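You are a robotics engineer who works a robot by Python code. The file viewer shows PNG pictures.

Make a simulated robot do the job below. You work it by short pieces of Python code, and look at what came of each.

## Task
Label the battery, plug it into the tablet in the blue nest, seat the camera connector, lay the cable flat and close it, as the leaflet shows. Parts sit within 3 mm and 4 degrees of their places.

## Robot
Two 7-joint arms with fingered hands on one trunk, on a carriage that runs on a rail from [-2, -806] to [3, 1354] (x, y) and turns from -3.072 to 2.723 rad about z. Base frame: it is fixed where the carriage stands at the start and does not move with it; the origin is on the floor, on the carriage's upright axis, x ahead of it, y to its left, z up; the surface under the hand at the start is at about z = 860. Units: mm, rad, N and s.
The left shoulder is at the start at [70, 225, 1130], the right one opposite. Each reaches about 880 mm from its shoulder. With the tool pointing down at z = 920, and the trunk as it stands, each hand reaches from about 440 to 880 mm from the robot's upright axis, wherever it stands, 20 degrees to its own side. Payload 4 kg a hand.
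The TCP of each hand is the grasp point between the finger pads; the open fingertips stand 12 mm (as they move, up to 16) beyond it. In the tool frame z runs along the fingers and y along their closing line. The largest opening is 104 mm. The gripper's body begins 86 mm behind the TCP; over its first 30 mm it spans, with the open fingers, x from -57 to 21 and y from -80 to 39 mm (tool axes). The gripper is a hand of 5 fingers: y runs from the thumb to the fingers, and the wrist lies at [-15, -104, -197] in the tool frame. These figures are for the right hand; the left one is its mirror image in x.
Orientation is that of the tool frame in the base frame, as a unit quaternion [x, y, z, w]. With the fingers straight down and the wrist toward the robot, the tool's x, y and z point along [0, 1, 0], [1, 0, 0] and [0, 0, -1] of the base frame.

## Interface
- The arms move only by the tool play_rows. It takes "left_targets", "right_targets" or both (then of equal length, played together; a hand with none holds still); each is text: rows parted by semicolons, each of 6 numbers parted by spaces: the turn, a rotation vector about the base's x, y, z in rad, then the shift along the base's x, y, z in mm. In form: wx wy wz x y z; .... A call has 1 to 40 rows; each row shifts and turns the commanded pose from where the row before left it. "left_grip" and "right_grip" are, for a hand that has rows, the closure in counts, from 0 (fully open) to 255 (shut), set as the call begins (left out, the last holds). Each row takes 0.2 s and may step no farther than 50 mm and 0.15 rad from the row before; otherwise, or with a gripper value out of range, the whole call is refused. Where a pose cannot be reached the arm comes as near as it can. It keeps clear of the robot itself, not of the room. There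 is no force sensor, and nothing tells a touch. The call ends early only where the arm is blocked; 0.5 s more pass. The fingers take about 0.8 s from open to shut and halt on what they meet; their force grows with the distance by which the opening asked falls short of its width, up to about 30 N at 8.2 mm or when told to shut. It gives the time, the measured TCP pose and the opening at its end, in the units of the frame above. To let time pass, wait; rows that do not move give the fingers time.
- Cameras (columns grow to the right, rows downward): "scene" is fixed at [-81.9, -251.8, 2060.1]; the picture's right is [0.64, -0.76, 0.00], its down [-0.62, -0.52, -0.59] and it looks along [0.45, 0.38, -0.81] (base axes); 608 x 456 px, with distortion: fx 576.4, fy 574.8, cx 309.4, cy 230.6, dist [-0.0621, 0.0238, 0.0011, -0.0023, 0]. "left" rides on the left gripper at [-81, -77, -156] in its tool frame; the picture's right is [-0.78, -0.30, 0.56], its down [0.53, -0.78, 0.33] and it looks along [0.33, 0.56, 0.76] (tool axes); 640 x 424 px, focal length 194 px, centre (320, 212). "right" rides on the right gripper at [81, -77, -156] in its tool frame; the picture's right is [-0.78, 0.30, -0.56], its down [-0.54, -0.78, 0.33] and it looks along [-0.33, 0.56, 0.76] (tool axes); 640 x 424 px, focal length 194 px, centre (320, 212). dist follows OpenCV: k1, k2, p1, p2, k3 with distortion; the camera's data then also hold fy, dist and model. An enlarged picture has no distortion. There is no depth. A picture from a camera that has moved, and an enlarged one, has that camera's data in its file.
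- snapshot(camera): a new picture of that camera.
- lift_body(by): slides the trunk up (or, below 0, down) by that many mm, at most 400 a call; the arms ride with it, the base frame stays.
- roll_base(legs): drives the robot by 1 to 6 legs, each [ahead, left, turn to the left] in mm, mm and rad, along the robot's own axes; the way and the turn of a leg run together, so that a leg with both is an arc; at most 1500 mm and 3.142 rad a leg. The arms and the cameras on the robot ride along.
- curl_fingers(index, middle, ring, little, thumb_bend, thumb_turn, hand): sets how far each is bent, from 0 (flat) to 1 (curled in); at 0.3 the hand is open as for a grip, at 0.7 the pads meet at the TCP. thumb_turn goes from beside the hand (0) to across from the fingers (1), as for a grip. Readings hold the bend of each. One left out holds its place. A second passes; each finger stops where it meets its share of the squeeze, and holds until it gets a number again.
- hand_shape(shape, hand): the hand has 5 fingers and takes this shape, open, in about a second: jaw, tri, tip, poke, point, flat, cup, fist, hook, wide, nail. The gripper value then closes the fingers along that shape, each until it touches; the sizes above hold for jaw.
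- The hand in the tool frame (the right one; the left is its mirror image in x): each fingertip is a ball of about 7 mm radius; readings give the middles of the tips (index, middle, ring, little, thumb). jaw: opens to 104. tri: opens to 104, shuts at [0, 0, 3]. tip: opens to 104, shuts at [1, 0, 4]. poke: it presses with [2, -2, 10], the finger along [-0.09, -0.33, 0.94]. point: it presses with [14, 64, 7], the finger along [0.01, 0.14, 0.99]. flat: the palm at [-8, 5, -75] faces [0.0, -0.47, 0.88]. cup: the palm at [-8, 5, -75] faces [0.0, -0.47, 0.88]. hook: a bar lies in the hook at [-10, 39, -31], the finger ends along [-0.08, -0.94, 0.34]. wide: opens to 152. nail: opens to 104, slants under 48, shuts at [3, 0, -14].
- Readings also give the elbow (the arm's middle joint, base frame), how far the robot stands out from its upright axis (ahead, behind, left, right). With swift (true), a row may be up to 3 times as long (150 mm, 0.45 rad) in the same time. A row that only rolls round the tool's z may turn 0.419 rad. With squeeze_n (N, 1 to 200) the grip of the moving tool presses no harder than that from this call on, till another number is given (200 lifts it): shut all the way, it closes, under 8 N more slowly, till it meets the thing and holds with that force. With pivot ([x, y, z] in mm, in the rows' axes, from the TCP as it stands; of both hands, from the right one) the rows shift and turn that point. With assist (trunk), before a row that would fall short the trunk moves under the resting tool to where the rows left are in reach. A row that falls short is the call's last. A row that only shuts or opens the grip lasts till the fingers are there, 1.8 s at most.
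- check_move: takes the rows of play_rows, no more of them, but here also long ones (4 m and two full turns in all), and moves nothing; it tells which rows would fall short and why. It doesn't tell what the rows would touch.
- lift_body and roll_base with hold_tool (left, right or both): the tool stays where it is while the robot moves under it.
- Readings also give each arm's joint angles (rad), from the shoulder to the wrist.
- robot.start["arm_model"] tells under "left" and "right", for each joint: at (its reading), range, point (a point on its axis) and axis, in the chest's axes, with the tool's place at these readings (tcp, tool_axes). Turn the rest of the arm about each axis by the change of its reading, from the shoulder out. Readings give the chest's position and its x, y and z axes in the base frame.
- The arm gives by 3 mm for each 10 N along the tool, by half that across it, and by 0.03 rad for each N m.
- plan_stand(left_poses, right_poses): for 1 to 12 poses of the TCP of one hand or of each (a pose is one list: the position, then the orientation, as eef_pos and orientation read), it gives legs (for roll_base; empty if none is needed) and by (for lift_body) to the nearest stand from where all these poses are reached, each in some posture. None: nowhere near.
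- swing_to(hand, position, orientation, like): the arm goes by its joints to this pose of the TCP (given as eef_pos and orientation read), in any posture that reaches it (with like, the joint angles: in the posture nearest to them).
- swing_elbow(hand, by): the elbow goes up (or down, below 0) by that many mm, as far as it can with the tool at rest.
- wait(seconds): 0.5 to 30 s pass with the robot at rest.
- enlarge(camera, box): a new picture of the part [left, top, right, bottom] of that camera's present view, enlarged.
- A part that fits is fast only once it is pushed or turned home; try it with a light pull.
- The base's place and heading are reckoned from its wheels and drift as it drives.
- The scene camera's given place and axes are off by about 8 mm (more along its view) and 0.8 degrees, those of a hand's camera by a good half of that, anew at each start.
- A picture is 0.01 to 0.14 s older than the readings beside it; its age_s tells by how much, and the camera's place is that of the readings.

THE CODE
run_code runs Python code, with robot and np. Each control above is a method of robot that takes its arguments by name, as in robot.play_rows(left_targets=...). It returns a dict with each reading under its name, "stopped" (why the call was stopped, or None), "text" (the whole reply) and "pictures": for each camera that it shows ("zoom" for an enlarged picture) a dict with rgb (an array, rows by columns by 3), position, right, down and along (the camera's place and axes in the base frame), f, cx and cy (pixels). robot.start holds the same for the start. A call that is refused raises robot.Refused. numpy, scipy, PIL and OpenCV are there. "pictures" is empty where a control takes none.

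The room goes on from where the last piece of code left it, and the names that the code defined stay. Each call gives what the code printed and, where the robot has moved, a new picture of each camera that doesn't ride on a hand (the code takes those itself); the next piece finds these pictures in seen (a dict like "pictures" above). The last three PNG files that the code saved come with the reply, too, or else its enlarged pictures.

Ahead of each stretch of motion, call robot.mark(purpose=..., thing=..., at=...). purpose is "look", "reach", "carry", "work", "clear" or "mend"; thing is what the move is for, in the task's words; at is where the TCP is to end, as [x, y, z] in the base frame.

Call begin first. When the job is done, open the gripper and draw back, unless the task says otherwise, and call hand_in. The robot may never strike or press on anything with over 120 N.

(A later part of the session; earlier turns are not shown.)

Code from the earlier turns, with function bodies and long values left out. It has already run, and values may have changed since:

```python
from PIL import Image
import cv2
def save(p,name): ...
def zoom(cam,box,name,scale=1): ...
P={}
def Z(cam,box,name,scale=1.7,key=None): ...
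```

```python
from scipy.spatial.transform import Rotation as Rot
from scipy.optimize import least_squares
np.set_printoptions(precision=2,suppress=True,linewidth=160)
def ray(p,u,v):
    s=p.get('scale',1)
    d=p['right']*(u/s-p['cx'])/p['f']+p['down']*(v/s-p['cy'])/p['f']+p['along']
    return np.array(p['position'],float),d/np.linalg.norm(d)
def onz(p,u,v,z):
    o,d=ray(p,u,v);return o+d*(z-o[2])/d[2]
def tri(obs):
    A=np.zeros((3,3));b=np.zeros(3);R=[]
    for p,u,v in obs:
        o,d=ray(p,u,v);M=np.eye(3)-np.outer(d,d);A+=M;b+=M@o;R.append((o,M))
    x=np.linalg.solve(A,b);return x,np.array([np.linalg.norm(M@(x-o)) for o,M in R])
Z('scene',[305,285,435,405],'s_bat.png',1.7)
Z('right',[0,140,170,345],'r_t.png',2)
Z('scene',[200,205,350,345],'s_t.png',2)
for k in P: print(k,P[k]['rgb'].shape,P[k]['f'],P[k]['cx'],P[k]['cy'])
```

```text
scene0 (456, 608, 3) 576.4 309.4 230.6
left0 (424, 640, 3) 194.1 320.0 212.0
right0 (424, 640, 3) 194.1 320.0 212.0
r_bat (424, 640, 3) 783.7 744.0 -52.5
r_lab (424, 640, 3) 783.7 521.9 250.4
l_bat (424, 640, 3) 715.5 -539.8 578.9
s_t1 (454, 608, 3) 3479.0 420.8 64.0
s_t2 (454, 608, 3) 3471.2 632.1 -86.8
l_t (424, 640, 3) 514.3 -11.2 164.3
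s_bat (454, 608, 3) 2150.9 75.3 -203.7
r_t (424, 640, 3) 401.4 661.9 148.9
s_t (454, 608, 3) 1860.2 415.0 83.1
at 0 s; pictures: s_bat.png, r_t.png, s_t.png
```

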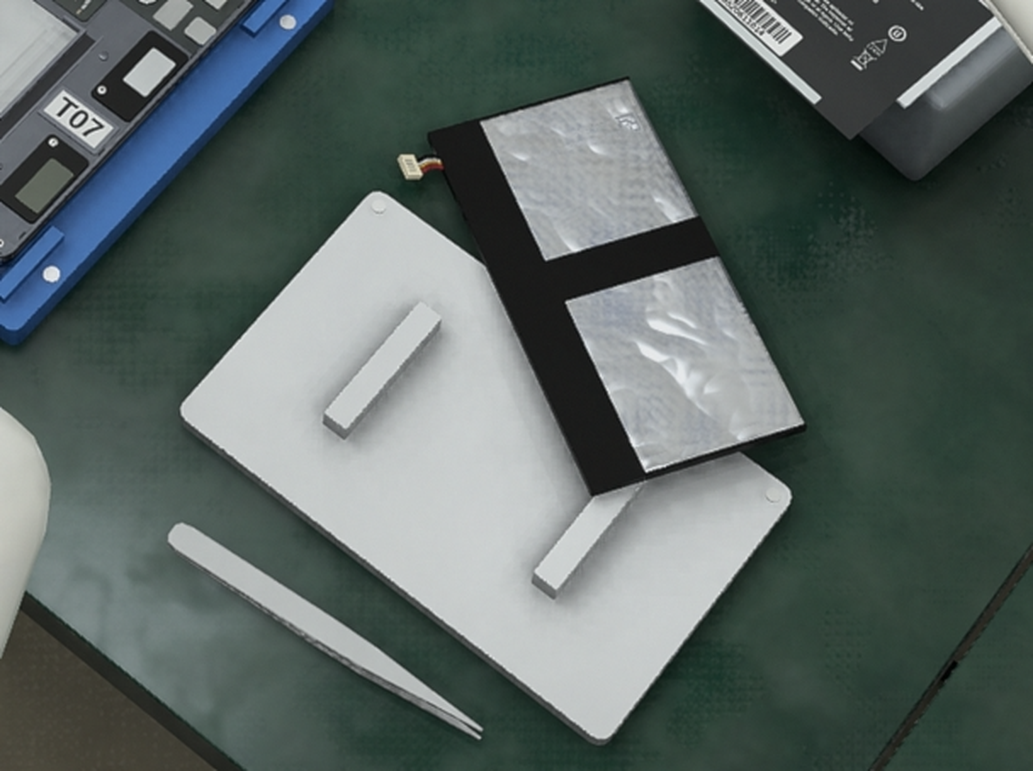

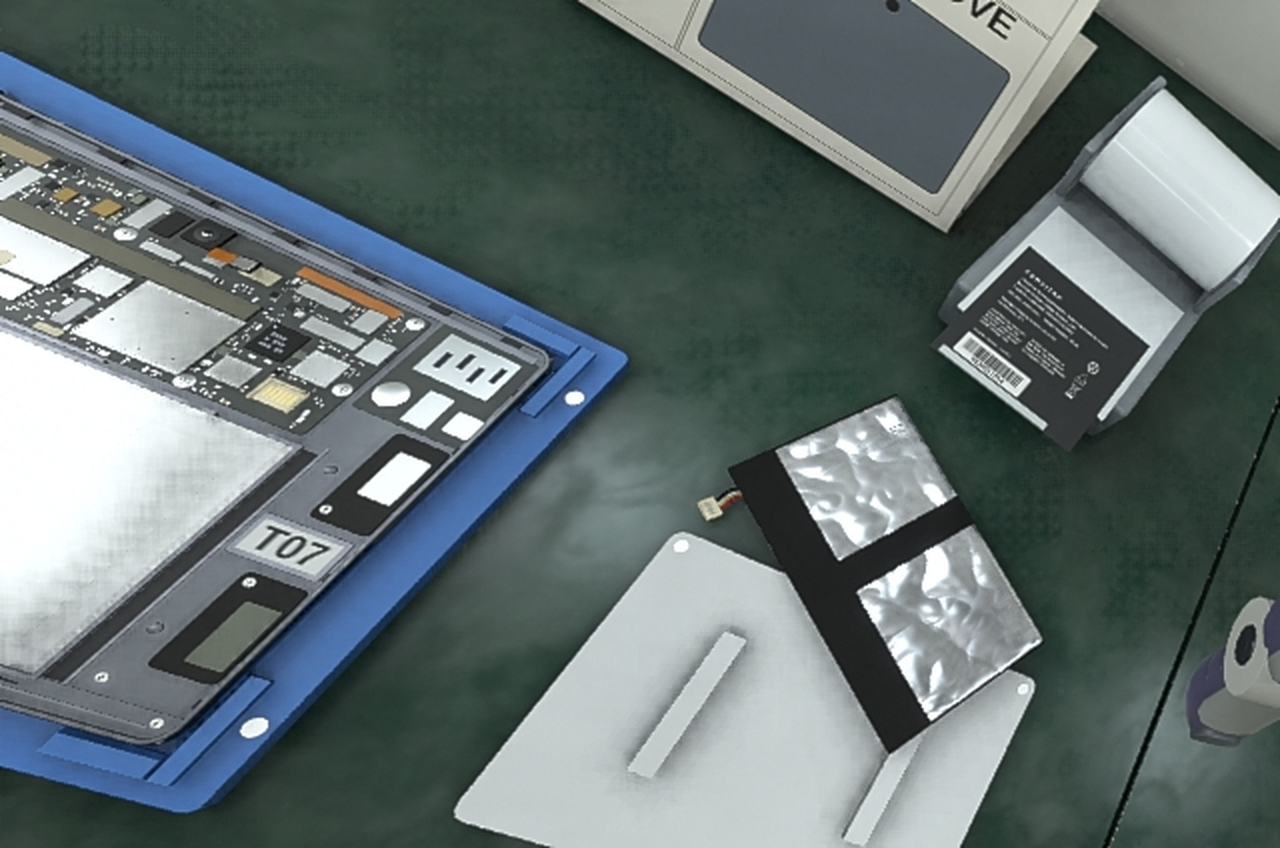

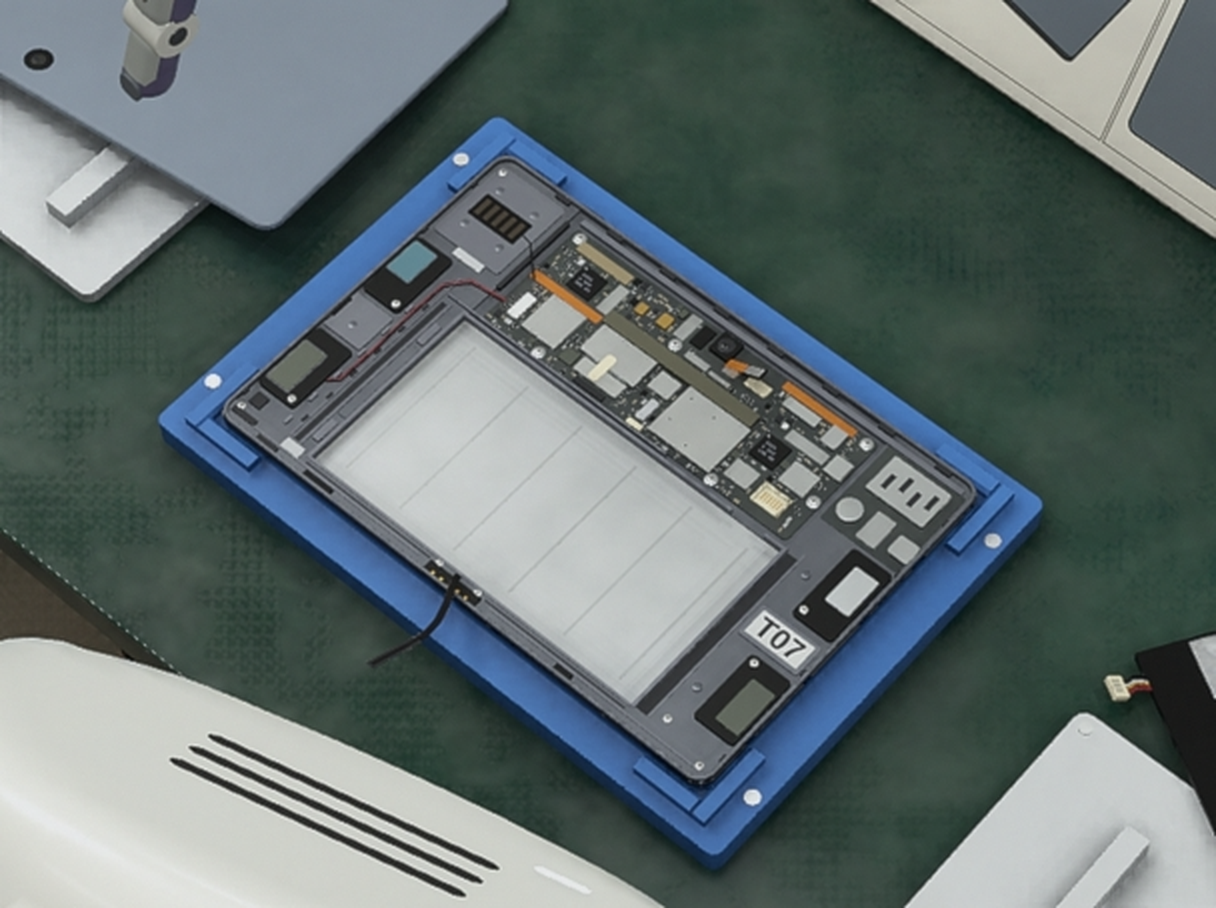

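```python
OBS={
'nFR':[('s_t',992,541),('r_t',574,398),('l_t',748,108)],
'nNR':[('s_t',753,797),('r_t',254,728),('l_t',1075,409)],
'nFL':[('s_t',461,159),('l_t',152,464)],
'nNL':[('s_t',212,381),('l_t',292,765)],
'scNR':[('s_t',699,765),('r_t',156,723),('l_t',1020,453)],
'scb':[('s_t',667,718),('r_t',101,677),('l_t',924,468)],
'sp1':[('s_t',754,662),('r_t',249,582),('l_t',866,358)],
'sp2':[('s_t',803,610),('r_t',325,509),('l_t',800,292)],
'b1':[('s_t',866,444),('r_t',415,325),('l_t',590,199)],
'b2':[('s_t',813,502),('r_t',342,390),('l_t',647,259)],
'b3':[('s_t',711,480),('r_t',183,381),('l_t',584,345)],
'b4':[('s_t',675,345),('r_t',124,234),('l_t',412,340)],
'scFL':[('s_t',502,173),('l_t',181,433)],
'scNL':[('s_t',241,405),('l_t',336,752)],
'trL':[('s_bat',378,206),('r_bat',199,322),('l_bat',341,668)],
'trR':[('s_bat',773,494),('r_bat',766,559)],
'batA':[('s_bat',428,133),('r_bat',277,193),('l_bat',211,603)],
'batB':[('s_bat',628,77),('r_bat',556,71),('l_bat',183,393)],
'batC':[('s_bat',805,425),('r_bat',801,480),('l_bat',1061,137)],
'batD':[('s_bat',592,494),('r_bat',545,667)],
'bi1':[('s_bat',546,260),('r_bat',461,346),('l_bat',528,474)],
'bi2':[('s_bat',566,301),('r_bat',491,397),('l_bat',631,451)],
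'bo1':[('s_bat',698,216),('r_bat',654,238),('l_bat',489,304)],
'bo2':[('s_bat',719,256),('r_bat',684,286),('l_bat',585,276)],
'labFL':[('r_lab',399,339),('l_bat',30,101)],
'labNR':[('r_lab',465,681),('l_bat',570,11),('s_bat',851,139)],
'stripR':[('r_lab',422,644),('l_bat',482,60),('s_bat',815,104)],
'stripL':[('r_lab',248,511),('l_bat',190,222)],
'bcR':[('r_lab',377,589),('l_bat',369,103),('s_bat',782,57)],
'barL1':[('s_bat',421,301),('r_bat',273,463),('l_bat',595,619)],
'barL2':[('s_bat',441,317),('r_bat',308,479),('l_bat',639,595)],
}
for k,v in OBS.items():
    x,e=tri([(P[a],u,w) for a,u,w in v]);print(k,x,e)
```

```text
nFR [500.41 134.38 882.49] [20.71 14.16  7.75]
nNR [367.94 134.73 874.58] [21.21 11.06 11.23]
nFL [446.36 356.07 988.76] [11.17 11.17]
nNL [360.05 398.48 888.92] [18.33 18.33]
scNR [362.88 155.   879.69] [21.43 10.89 11.57]
scb [369.85 175.96 878.3 ] [21.66 10.77 11.9 ]
sp1 [405.49 166.29 882.1 ] [21.35 11.76 10.65]
sp2 [432.87 166.49 883.74] [21.45 12.29 10.25]
b1 [500.84 193.82 884.03] [21.2  13.76  8.47]
b2 [470.07 193.36 881.75] [21.35 12.96  9.39]
b3 [453.92 228.64 878.96] [21.75 11.83 10.88]
b4 [489.84 277.74 878.36] [22.13 11.88 11.14]
scFL [452.94 343.51 984.47] [10.72 10.72]
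scNL [356.36 377.88 899.36] [18.12 18.12]
trL [465.62  64.88 874.79] [20.29 13.87  7.7 ]
trR [ 462.72 -104.05  872.98] [15.59 15.59]
batA [501.58  69.9  874.55] [20.13 14.32  7.31]
batB [565.42  28.62 878.72] [18.32 14.98  5.91]
batC [487.3  -98.94 891.18] [18.12 13.26  6.92]
batD [419.68 -58.59 874.67] [15.69 15.69]
bi1 [484.63   6.   881.46] [19.26 13.87  7.11]
bi2 [475.84  -8.78 882.36] [19.07 13.54  7.16]
bo1 [532.51 -24.15 884.41] [18.1  14.02  6.28]
bo2 [523.78 -39.15 885.41] [18.1  13.98  6.53]
labFL [671.36   4.42 917.27] [1.07 1.07]
labNR [565.14 -55.83 933.78] [13.61  6.08 15.96]
stripR [568.47 -38.95 933.72] [14.01  5.51 16.06]
stripL [594.75  12.88 917.33] [1.46 1.46]
bcR [576.54 -19.49 934.38] [13.79  5.73 16.15]
barL1 [442.2   28.59 883.11] [19.97 13.43  7.77]
barL2 [441.86  19.43 883.56] [20.08 13.5   7.96]
at 0 s; pictures: none, as the robot has not moved
```

```python
CAMOF={}
for k in P: CAMOF[k]={'s':'scene','l':'left','r':'right'}[k[0]]
CAL={c:np.zeros(6) for c in ('scene','left','right')}
def Rnom(p):
    M=np.array([p['right'],p['down'],p['along']],float).T
    U,_,Vt=np.linalg.svd(M);return U@Vt
def campose(key,cal=None):
    p=P[key];c=(cal or CAL)[CAMOF[key]]
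    if '_R' not in p: p['_R']=Rnom(p)
    R=p['_R'];return np.array(p['position'],float)+R@c[3:],R@Rot.from_rotvec(c[:3]).as_matrix()
def proj(key,X,cal=None,pose=None):
    p=P[key];o,R=pose or campose(key,cal);q=(np.asarray(X,float)-o)@R;s=p.get('scale',1)
    return np.stack([(q[...,0]/q[...,2]*p['f']+p['cx'])*s,(q[...,1]/q[...,2]*p['f']+p['cy'])*s],-1)
def ray(key,u,v):
    p=P[key];s=p.get('scale',1);o,R=campose(key)
    d=R@np.array([(u/s-p['cx'])/p['f'],(v/s-p['cy'])/p['f'],1]);return o,d/np.linalg.norm(d)
KNOWN=[] # (key,u,v,X,sigma_mm)
LEVEL=[['nFR','nNR','nFL','nNL'],['trL','trR'],['b1','b2','b3','b4'],['scNR','scFL','scNL'],['barL1','barL2']]
def BA(extra=None,verbose=True):
    global CAL,PT
    names=list(OBS);X0=np.array([tri(OBS[n])[0] for n in names])
    for i in range(len(X0)):
        if not 800<X0[i,2]<1300 or names[i] in('nFL','scFL'): X0[i]=onz(*OBS[names[i]][0],880)
    cams=['scene','left','right']
    def unpack(x): return {c:x[6*i:6*i+6] for i,c in enumerate(cams)},x[18:].reshape(-1,3)
    def res(x):
        cal,X=unpack(x);r=[];poses={k:campose(k,cal) for k in set(o[0] for n in names for o in OBS[n])|set(k[0] for k in KNOWN)}
        for i,n in enumerate(names):
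            for k,u,v in OBS[n]: r+=list((proj(k,X[i],pose=poses[k])-[u,v])/1.5)
        for k,u,v,Xk,sg in KNOWN:
            p=P[k];dist=np.linalg.norm(Xk-poses[k][0]);r+=list((proj(k,Xk,pose=poses[k])-[u,v])/(p['f']*p.get('scale',1))*dist/sg)
        for c in cams:
            sr,st=(0.010,np.array([6,6,12])) if c=='scene' else (0.0055,np.array([3,3,5]))
            r+=list(cal[c][:3]/sr)+list(cal[c][3:]/st)
        D=dict(zip(names,X))
        for L in LEVEL:
            z=np.array([D[n][2] for n in L]);r+=list((z-z.mean())/0.2)
        if extra: r+=list(extra(D))
        return np.array(r)
    x0=np.r_[np.concatenate([CAL[c] for c in cams]),X0.ravel()]
    s=least_squares(res,x0,loss='soft_l1',f_scale=2,x_scale='jac')
    CAL,X=unpack(s.x);PT=dict(zip(names,X))
    cov=np.linalg.pinv(s.jac.T@s.jac);sd=np.sqrt(np.diag(cov))[18:].reshape(-1,3)
    print('cost',s.cost,len(s.fun))
    for c in cams: print(c,np.degrees(CAL[c][:3]),CAL[c][3:])
    if verbose:
        for i,n in enumerate(names): print(n,PT[n],'sd',sd[i],'px',[round(float(np.linalg.norm(proj(k,PT[n])-[u,v])),1) for k,u,v in OBS[n]])
BA()
```

```text
cost 12.001203789452529 203
scene [-0.05  1.23 -0.44] [2.55 0.68 0.73]
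left [-0.09 -0.01  0.36] [-0.74  0.21 -1.62]
right [ 0.12 -0.02 -0.12] [-0.42  0.23  1.23]
nFR [511.49 126.22 868.36] sd [3.7  2.65 6.52] px [0.7, 0.2, 0.7]
nNR [374.7  126.2  868.36] sd [3.07 2.6  6.52] px [1.0, 0.8, 0.6]
nFL [511.51 394.19 868.36] sd [3.93 4.11 6.52] px [0.2, 0.2]
nNL [374.3  394.23 868.36] sd [3.25 4.11 6.52] px [0.4, 0.4]
scNR [369.54 146.4  874.58] sd [3.05 2.6  6.46] px [0.1, 0.6, 0.5]
scb [376.59 167.46 873.62] sd [3.07 2.64 6.47] px [0.3, 0.4, 0.3]
sp1 [412.87 157.95 875.17] sd [3.17 2.62 6.46] px [0.4, 0.3, 0.6]
sp2 [440.95 158.37 875.3 ] sd [3.28 2.63 6.47] px [0.8, 0.5, 0.7]
b1 [511.22 186.63 872.35] sd [3.69 2.72 6.5 ] px [0.7, 0.7, 0.3]
b2 [479.1  185.72 872.34] sd [3.48 2.7  6.5 ] px [0.4, 0.2, 0.7]
b3 [461.94 220.9  872.35] sd [3.41 2.83 6.5 ] px [0.7, 0.6, 0.1]
b4 [498.13 270.26 872.36] sd [3.64 3.12 6.5 ] px [0.6, 0.3, 0.4]
scFL [514.13 373.91 874.58] sd [3.95 3.92 6.46] px [0.4, 0.4]
scNL [371.4  374.8  874.58] sd [3.22 3.91 6.46] px [0.8, 0.7]
trL [475.53  55.01 860.9 ] sd [3.47 2.73 6.63] px [0.3, 0.6, 0.8]
trR [ 475.74 -118.47  860.95] sd [3.57 3.74 6.63] px [0.9, 0.8]
batA [513.3   60.13 858.2 ] sd [3.7  2.74 6.69] px [0.9, 0.4, 1.1]
batB [581.44  17.17 857.26] sd [4.2  2.96 6.79] px [0.1, 0.9, 0.9]
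batC [ 498.45 -114.13  873.91] sd [3.67 3.69 6.62] px [0.6, 0.8, 0.7]
batD [430.09 -71.74 872.5 ] sd [3.3  3.35 6.6 ] px [0.3, 0.2]
bi1 [495.65  -5.6  865.1 ] sd [3.6  2.98 6.63] px [0.2, 0.6, 0.3]
bi2 [486.36 -20.75 866.51] sd [3.55 3.06 6.61] px [0.6, 0.4, 0.1]
bo1 [546.26 -37.33 864.99] sd [3.95 3.2  6.7 ] px [0.6, 0.9, 0.2]
bo2 [537.11 -52.78 866.15] sd [3.89 3.29 6.69] px [0.3, 0.6, 0.2]
labFL [671.15   4.05 915.34] sd [4.93 3.06 6.33] px [1.1, 1.0]
labNR [581.05 -70.61 913.95] sd [4.15 3.39 6.25] px [1.4, 0.9, 0.2]
stripR [584.49 -53.12 913.89] sd [4.17 3.28 6.24] px [0.2, 0.4, 0.5]
stripL [594.81  12.37 914.62] sd [4.22 2.91 6.2 ] px [0.5, 0.4]
bcR [593.06 -32.84 914.56] sd [4.23 3.16 6.23] px [1.6, 1.3, 1.7]
barL1 [451.15  17.87 870.03] sd [3.34 2.84 6.51] px [0.4, 1.5, 1.4]
barL2 [450.93   8.49 870.04] sd [3.34 2.88 6.51] px [0.9, 0.6, 0.2]
at 0 s; pictures: none, as the robot has not moved
```

```python
def Z(cam,box,name,scale=1.7,key=None):
    p=zoom(cam,box,name+'.png',scale); p['scale']=scale; P[name]=p; CAMOF[name]=cam
    return p
Z('scene',[130,160,270,265],'s_cov',2)
Z('left',[255,215,375,345],'l_cov',2)
Z('left',[430,0,570,110],'l_lab',2)
```

```text
at 0 s; pictures: s_cov.png, l_cov.png, l_lab.png
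```

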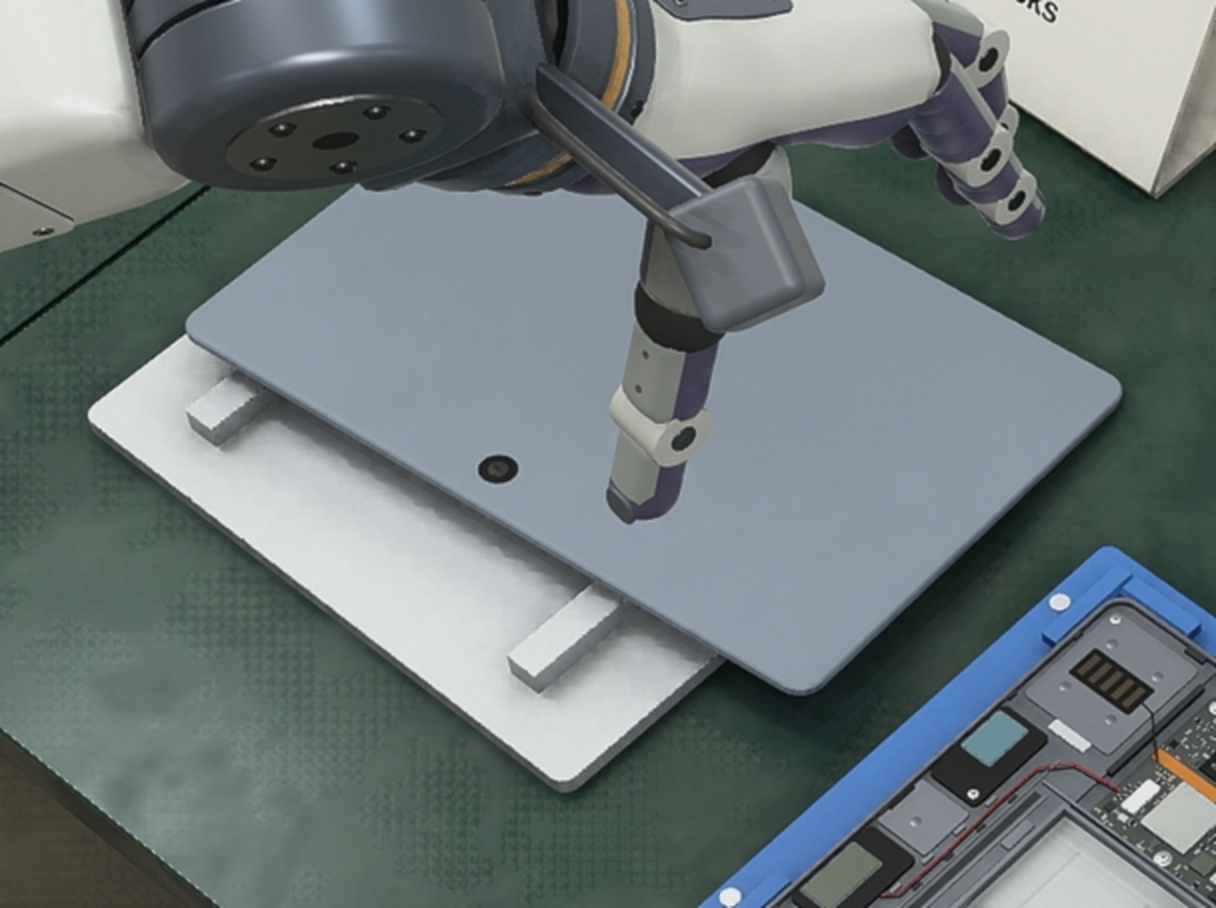

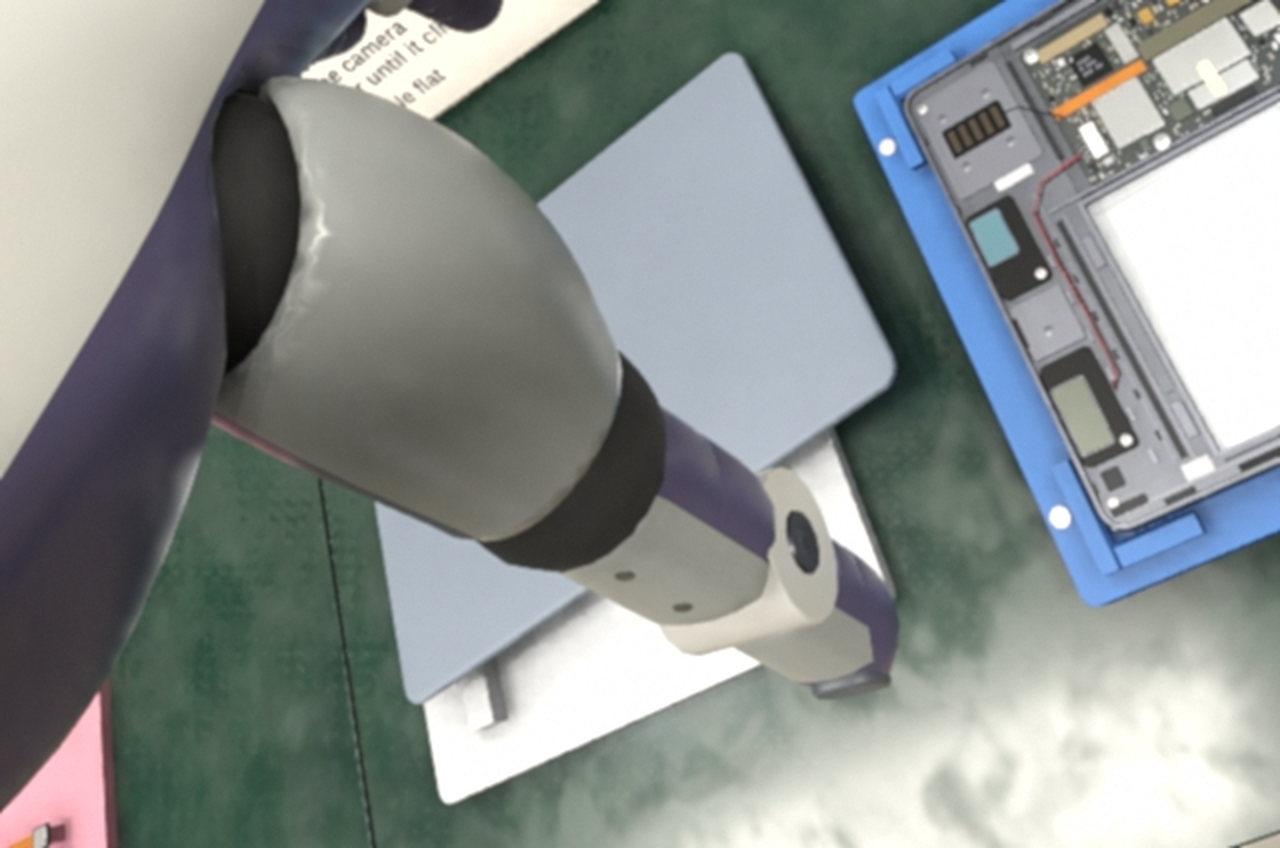

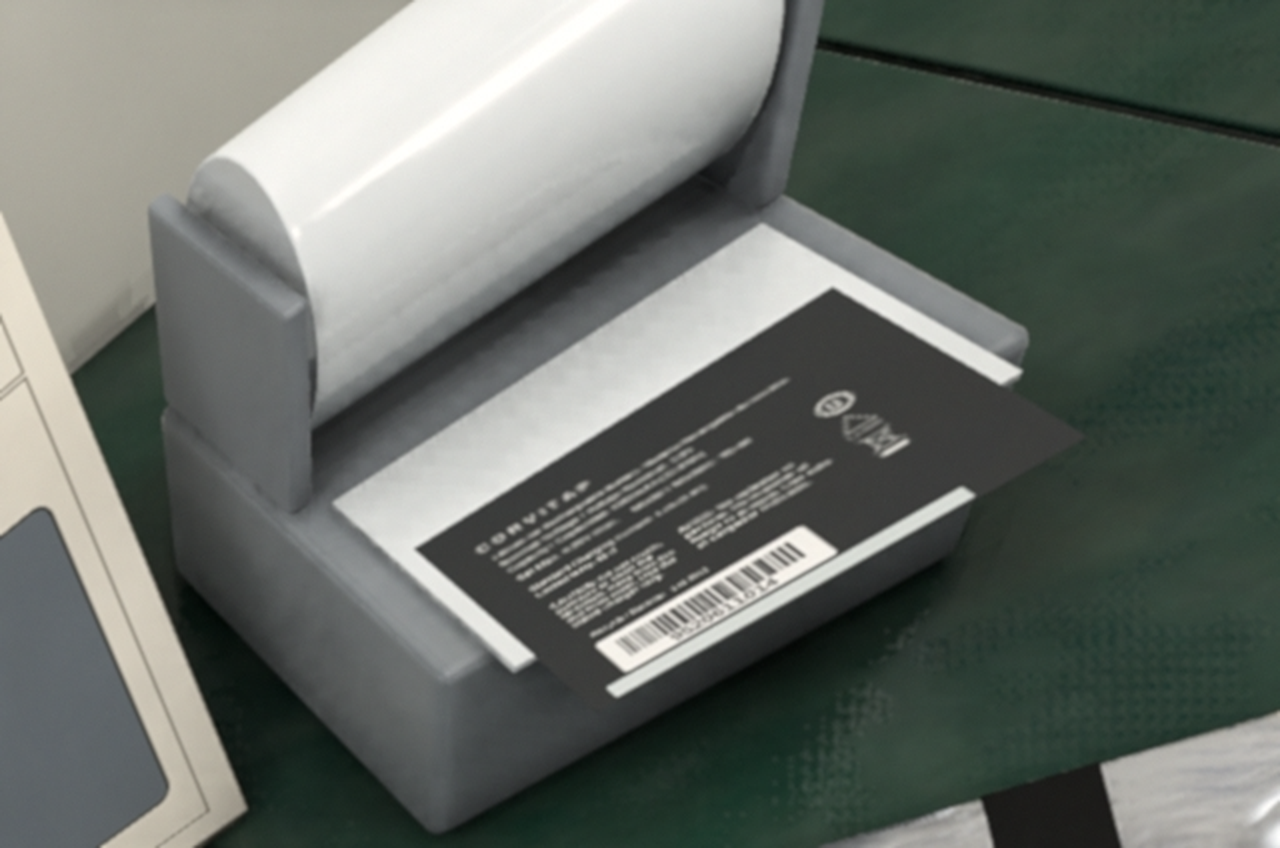

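```python
def ortho(key,x0,x1,y0,y1,z,ppm=5,name=None,grid=10,plane=None):
    # top view: up = +x, left = +y
    xs=x1-(np.arange(int((x1-x0)*ppm))+.5)/ppm; ys=y1-(np.arange(int((y1-y0)*ppm))+.5)/ppm
    X,Y=np.meshgrid(xs,ys,indexing='ij');Zz=np.full_like(X,z) if plane is None else plane(X,Y)
    uv=proj(key,np.stack([X,Y,Zz],-1))/P[key].get('scale',1)-.5
    im=cv2.remap(np.asarray(P[key]['rgb']).astype(np.uint8),uv[...,0].astype(np.float32),uv[...,1].astype(np.float32),cv2.INTER_CUBIC)
    raw=im.copy()
    if grid:
        ov=im.copy()
        for x in np.arange(np.ceil(x0/grid)*grid,x1,grid):
            r=int(round((x1-x)*ppm-.5));cv2.line(ov,(0,r),(im.shape[1],r),(0,255,255),1)
        for y in np.arange(np.ceil(y0/grid)*grid,y1,grid):
            c=int(round((y1-y)*ppm-.5));cv2.line(ov,(c,0),(c,im.shape[0]),(0,255,255),1)
        im=cv2.addWeighted(im,.75,ov,.25,0)
        for x in np.arange(np.ceil(x0/grid)*grid,x1,grid): cv2.putText(im,str(int(x)),(0,int((x1-x)*ppm)-2),0,.4,(255,255,0),1)
        for y in np.arange(np.ceil(y0/grid)*grid,y1,grid): cv2.putText(im,str(int(y)),(int((y1-y)*ppm)+1,11),0,.4,(255,255,0),1)
    if name: Image.fromarray(im).save(name+'.png')
    return raw
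OBS['nFL']+=[('s_cov',1059,602),('l_cov',887,147)]
OBS['nNL']+=[('s_cov',730,897),('l_cov',1059,517)]
OBS['labFL']+=[('l_lab',415,548)]
OBS['labNR']+=[('l_lab',1085,437)]
OBS['labFR']=[('l_lab',833,287),('r_lab',599,505)]
OBS['labNL']=[('l_lab',599,712),('r_lab',233,501)]
OBS['linNL']=[('l_lab',515,671),('r_lab',287,448)]
OBS['linNR']=[('l_lab',1022,371),('r_lab',520,630)]
OBS['dispTopL']=[('l_lab',165,197),('r_lab',617,60)]
OBS['covNRc']=[('s_cov',803,692),('l_cov',893,378)]
OBS['covFRc']=[('s_cov',1121,390),('l_cov',735,53)]
OBS['covNLc']=[('s_cov',186,325),('l_cov',413,701)]
OBS['cbarL']=[('s_cov',186,410),('l_cov',472,730)]
OBS['ctrayNL']=[('s_cov',88,413),('l_cov',446,802)]
OBS['cabTip']=[('s_t2',406,756),('l_t',822,780)]
OBS['cabMid']=[('s_t2',505,704),('l_t',752,696)]
OBS['cabMid2']=[('s_t2',537,668),('l_t',712,664)]
OBS['cabRoot']=[('s_t2',569,591),('l_t',636,625)]
OBS['camCon']=[('s_t1',700,511),('l_t',477,272),('r_t',244,262)]
OBS['camSock']=[('s_t1',707,542),('r_t',262,274)]
OBS['camLens']=[('s_t1',646,463),('l_t',430,297),('r_t',206,234)]
OBS['sock']=[('s_t1',731,753),('l_t',632,294),('r_t',281,394)]
OBS['plug']=[('s_bat',409,166),('r_bat',246,260),('l_bat',292,613)]
BA()
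ortho('s_t',350,540,110,410,873,4,'a')
ortho('s_cov',340,620,390,720,875,3.5,'b',20)
ortho('r_lab',560,760,-100,50,914.5,5,'c')
```

```text
cost 32.97871022479223 299
scene [ 0.    1.19 -0.45] [3.12 1.73 3.5 ]
left [-0.01 -0.02  0.36] [-0.91  0.82 -2.23]
right [ 0.04 -0.19 -0.1 ] [ 0.04 -0.16  1.76]
nFR [510.76 126.55 869.8 ] sd [3.7  2.59 6.49] px [0.5, 0.2, 0.8]
nNR [374.29 126.59 869.8 ] sd [3.07 2.54 6.49] px [1.3, 0.9, 0.5]
nFL [510.77 394.03 869.79] sd [3.9  3.97 6.5 ] px [0.4, 0.2, 0.7, 0.4]
nNL [374.12 393.91 869.78] sd [3.24 3.95 6.49] px [0.7, 0.1, 0.4, 0.7]
scNR [369.14 146.74 876.  ] sd [3.05 2.54 6.44] px [0.4, 0.6, 0.7]
scb [376.18 167.75 875.1 ] sd [3.07 2.57 6.46] px [0.1, 0.4, 0.3]
sp1 [412.38 158.24 876.62] sd [3.17 2.56 6.45] px [0.6, 0.3, 0.8]
sp2 [440.4  158.64 876.75] sd [3.28 2.56 6.46] px [0.7, 0.4, 0.5]
b1 [510.49 186.81 873.86] sd [3.69 2.66 6.48] px [0.7, 0.8, 0.3]
b2 [478.45 185.92 873.85] sd [3.49 2.63 6.48] px [0.4, 0.2, 0.8]
b3 [461.33 221.03 873.86] sd [3.41 2.75 6.48] px [0.8, 0.6, 0.1]
b4 [497.45 270.27 873.87] sd [3.65 3.03 6.48] px [0.6, 0.3, 0.3]
scFL [513.47 373.7  876.  ] sd [3.94 3.81 6.44] px [0.5, 0.6]
scNL [371.09 374.56 876.  ] sd [3.23 3.79 6.44] px [0.6, 0.6]
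trL [474.82  55.54 862.57] sd [3.46 2.67 6.58] px [0.4, 0.7, 1.0]
trR [ 475.04 -117.31  862.62] sd [3.56 3.71 6.59] px [0.9, 0.8]
batA [512.45  60.63 859.96] sd [3.69 2.69 6.64] px [0.8, 0.5, 1.1]
batB [580.23  17.85 859.29] sd [4.18 2.91 6.71] px [0.0, 1.1, 1.0]
batC [ 497.51 -113.01  875.84] sd [3.65 3.66 6.51] px [0.6, 1.1, 1.1]
batD [429.58 -70.8  874.14] sd [3.29 3.31 6.55] px [0.3, 0.2]
bi1 [494.82  -4.89 866.88] sd [3.58 2.94 6.56] px [0.4, 0.5, 0.2]
bi2 [485.55 -19.99 868.28] sd [3.53 3.02 6.55] px [0.7, 0.4, 0.4]
bo1 [545.17 -36.47 866.96] sd [3.93 3.17 6.61] px [0.6, 0.9, 0.3]
bo2 [536.06 -51.86 868.12] sd [3.87 3.25 6.59] px [0.4, 0.5, 0.1]
labFL [669.78   4.81 917.17] sd [4.88 3.02 6.23] px [0.0, 1.4, 1.2]
labNR [579.63 -69.69 916.03] sd [4.12 3.36 6.15] px [0.9, 1.7, 0.4, 0.9]
stripR [583.24 -52.25 915.74] sd [4.14 3.24 6.16] px [0.2, 0.5, 0.6]
stripL [593.67  12.92 916.27] sd [4.2  2.88 6.15] px [0.6, 0.5]
bcR [591.8  -32.04 916.39] sd [4.2  3.13 6.16] px [1.6, 1.3, 1.7]
barL1 [450.51  18.48 871.64] sd [3.33 2.79 6.47] px [0.6, 1.7, 1.8]
barL2 [450.28   9.12 871.65] sd [3.34 2.84 6.47] px [1.0, 0.7, 0.6]
labFR [655.74 -81.6  917.24] sd [4.82 3.6  6.3 ] px [0.1, 0.2]
labNL [592.92  17.47 916.84] sd [4.19 2.86 6.14] px [1.7, 3.1]
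linNL [620.57  15.06 911.83] sd [4.44 2.92 6.23] px [2.3, 5.9]
linNR [602.93 -77.31 916.75] sd [4.34 3.48 6.22] px [0.9, 1.6]
dispTopL [777.07  -2.64 974.14] sd [5.94 3.2  5.86] px [1.8, 2.8]
covNRc [433.18 422.89 880.13] sd [3.67 4.41 7.21] px [2.0, 2.4]
covFRc [586.72 439.92 861.16] sd [5.33 4.99 8.36] px [0.5, 0.6]
covNLc [407.34 658.9  883.56] sd [3.88 6.82 7.21] px [0.4, 0.5]
cbarL [391.05 644.36 869.8 ] sd [3.8  6.63 7.27] px [0.2, 0.3]
ctrayNL [373.02 670.06 863.89] sd [3.79 6.81 7.22] px [0.9, 1.1]
cabTip [311.56 246.72 910.88] sd [2.98 2.82 6.11] px [1.2, 1.9]
cabMid [336.91 247.31 895.  ] sd [3.01 2.84 6.27] px [0.1, 0.2]
cabMid2 [348.99 250.93 888.24] sd [3.04 2.86 6.35] px [0.1, 0.2]
cabRoot [369.   262.34 878.08] sd [3.11 2.94 6.47] px [0.6, 1.1]
camCon [504.01 235.95 882.87] sd [3.65 2.83 6.44] px [0.8, 1.0, 0.8]
camSock [504.34 234.47 872.32] sd [3.7  2.91 6.66] px [0.0, 0.1]
camLens [508.9  254.78 875.78] sd [3.71 2.94 6.53] px [0.8, 0.9, 1.0]
sock [469.08 197.92 874.12] sd [3.44 2.67 6.5 ] px [1.2, 1.1, 1.0]
plug [492.7   55.21 869.35] sd [3.55 2.68 6.54] px [1.6, 0.7, 1.9]
at 0 s; pictures: a.png, b.png, c.png
```

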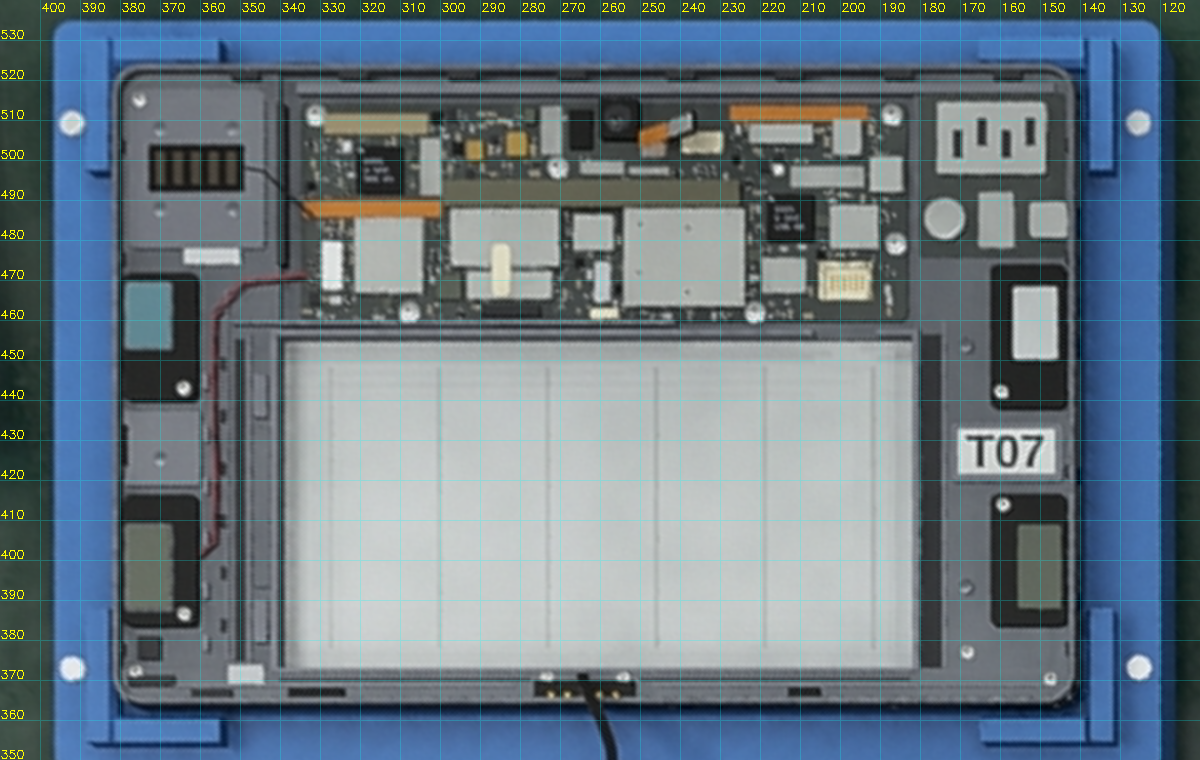

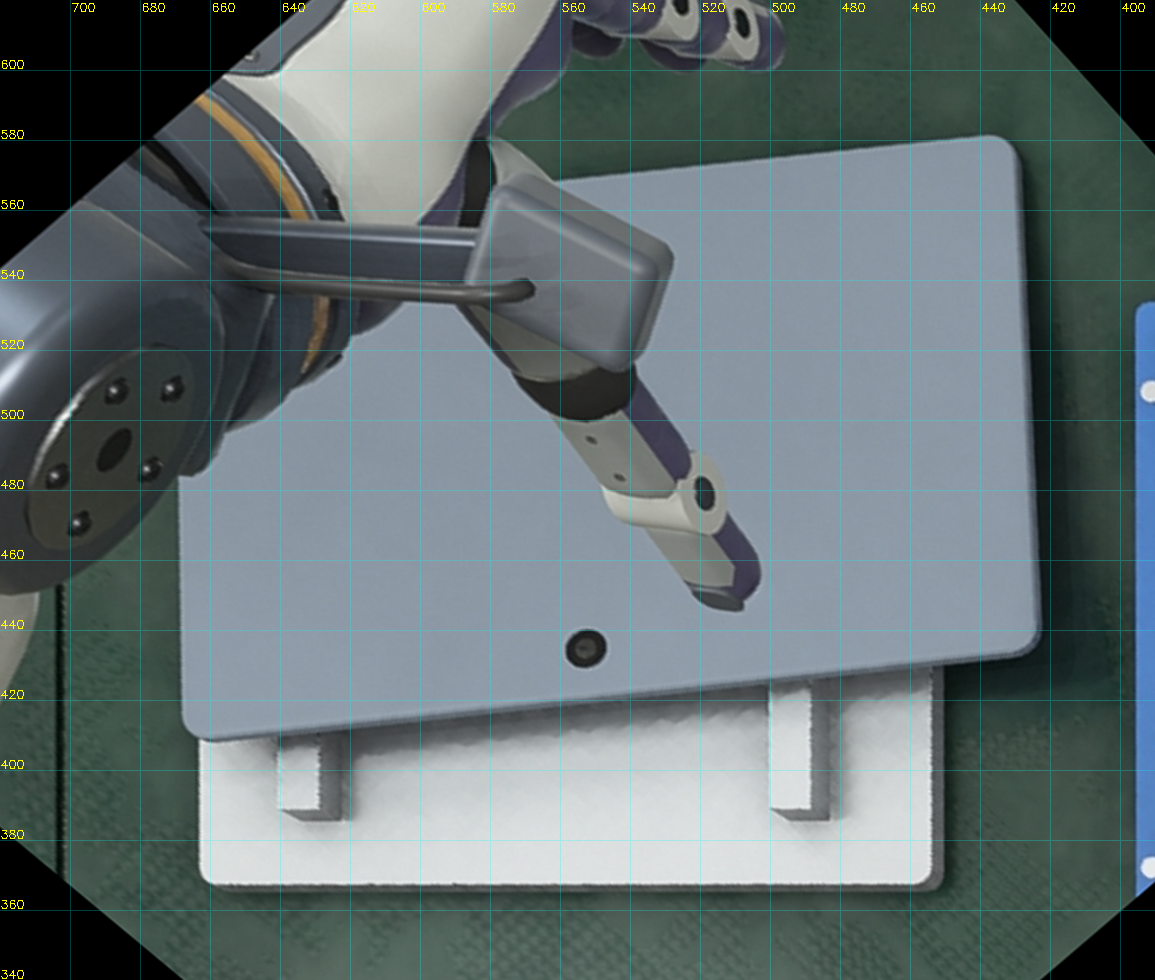

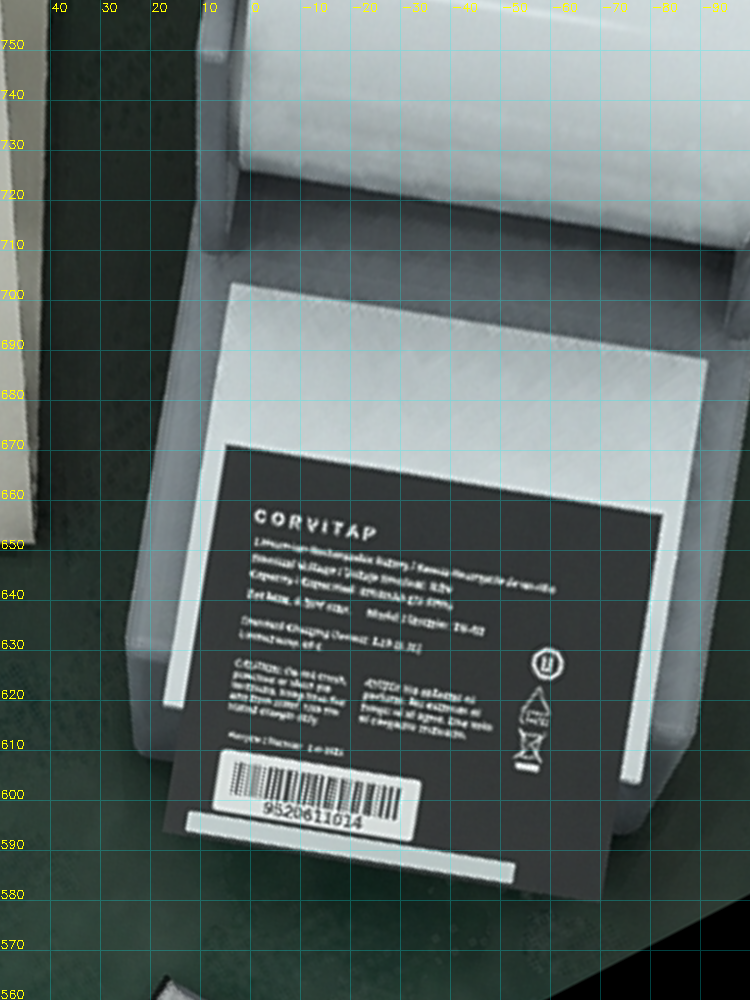

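```python
Z('scene',[393,158,441,204],'s_p4',2)
Z('scene',[218,58,286,138],'s_pB',2)
Z('right',[218,76,276,134],'r_p4',2)
```

```text
at 0 s; pictures: s_p4.png, s_pB.png, r_p4.png
```

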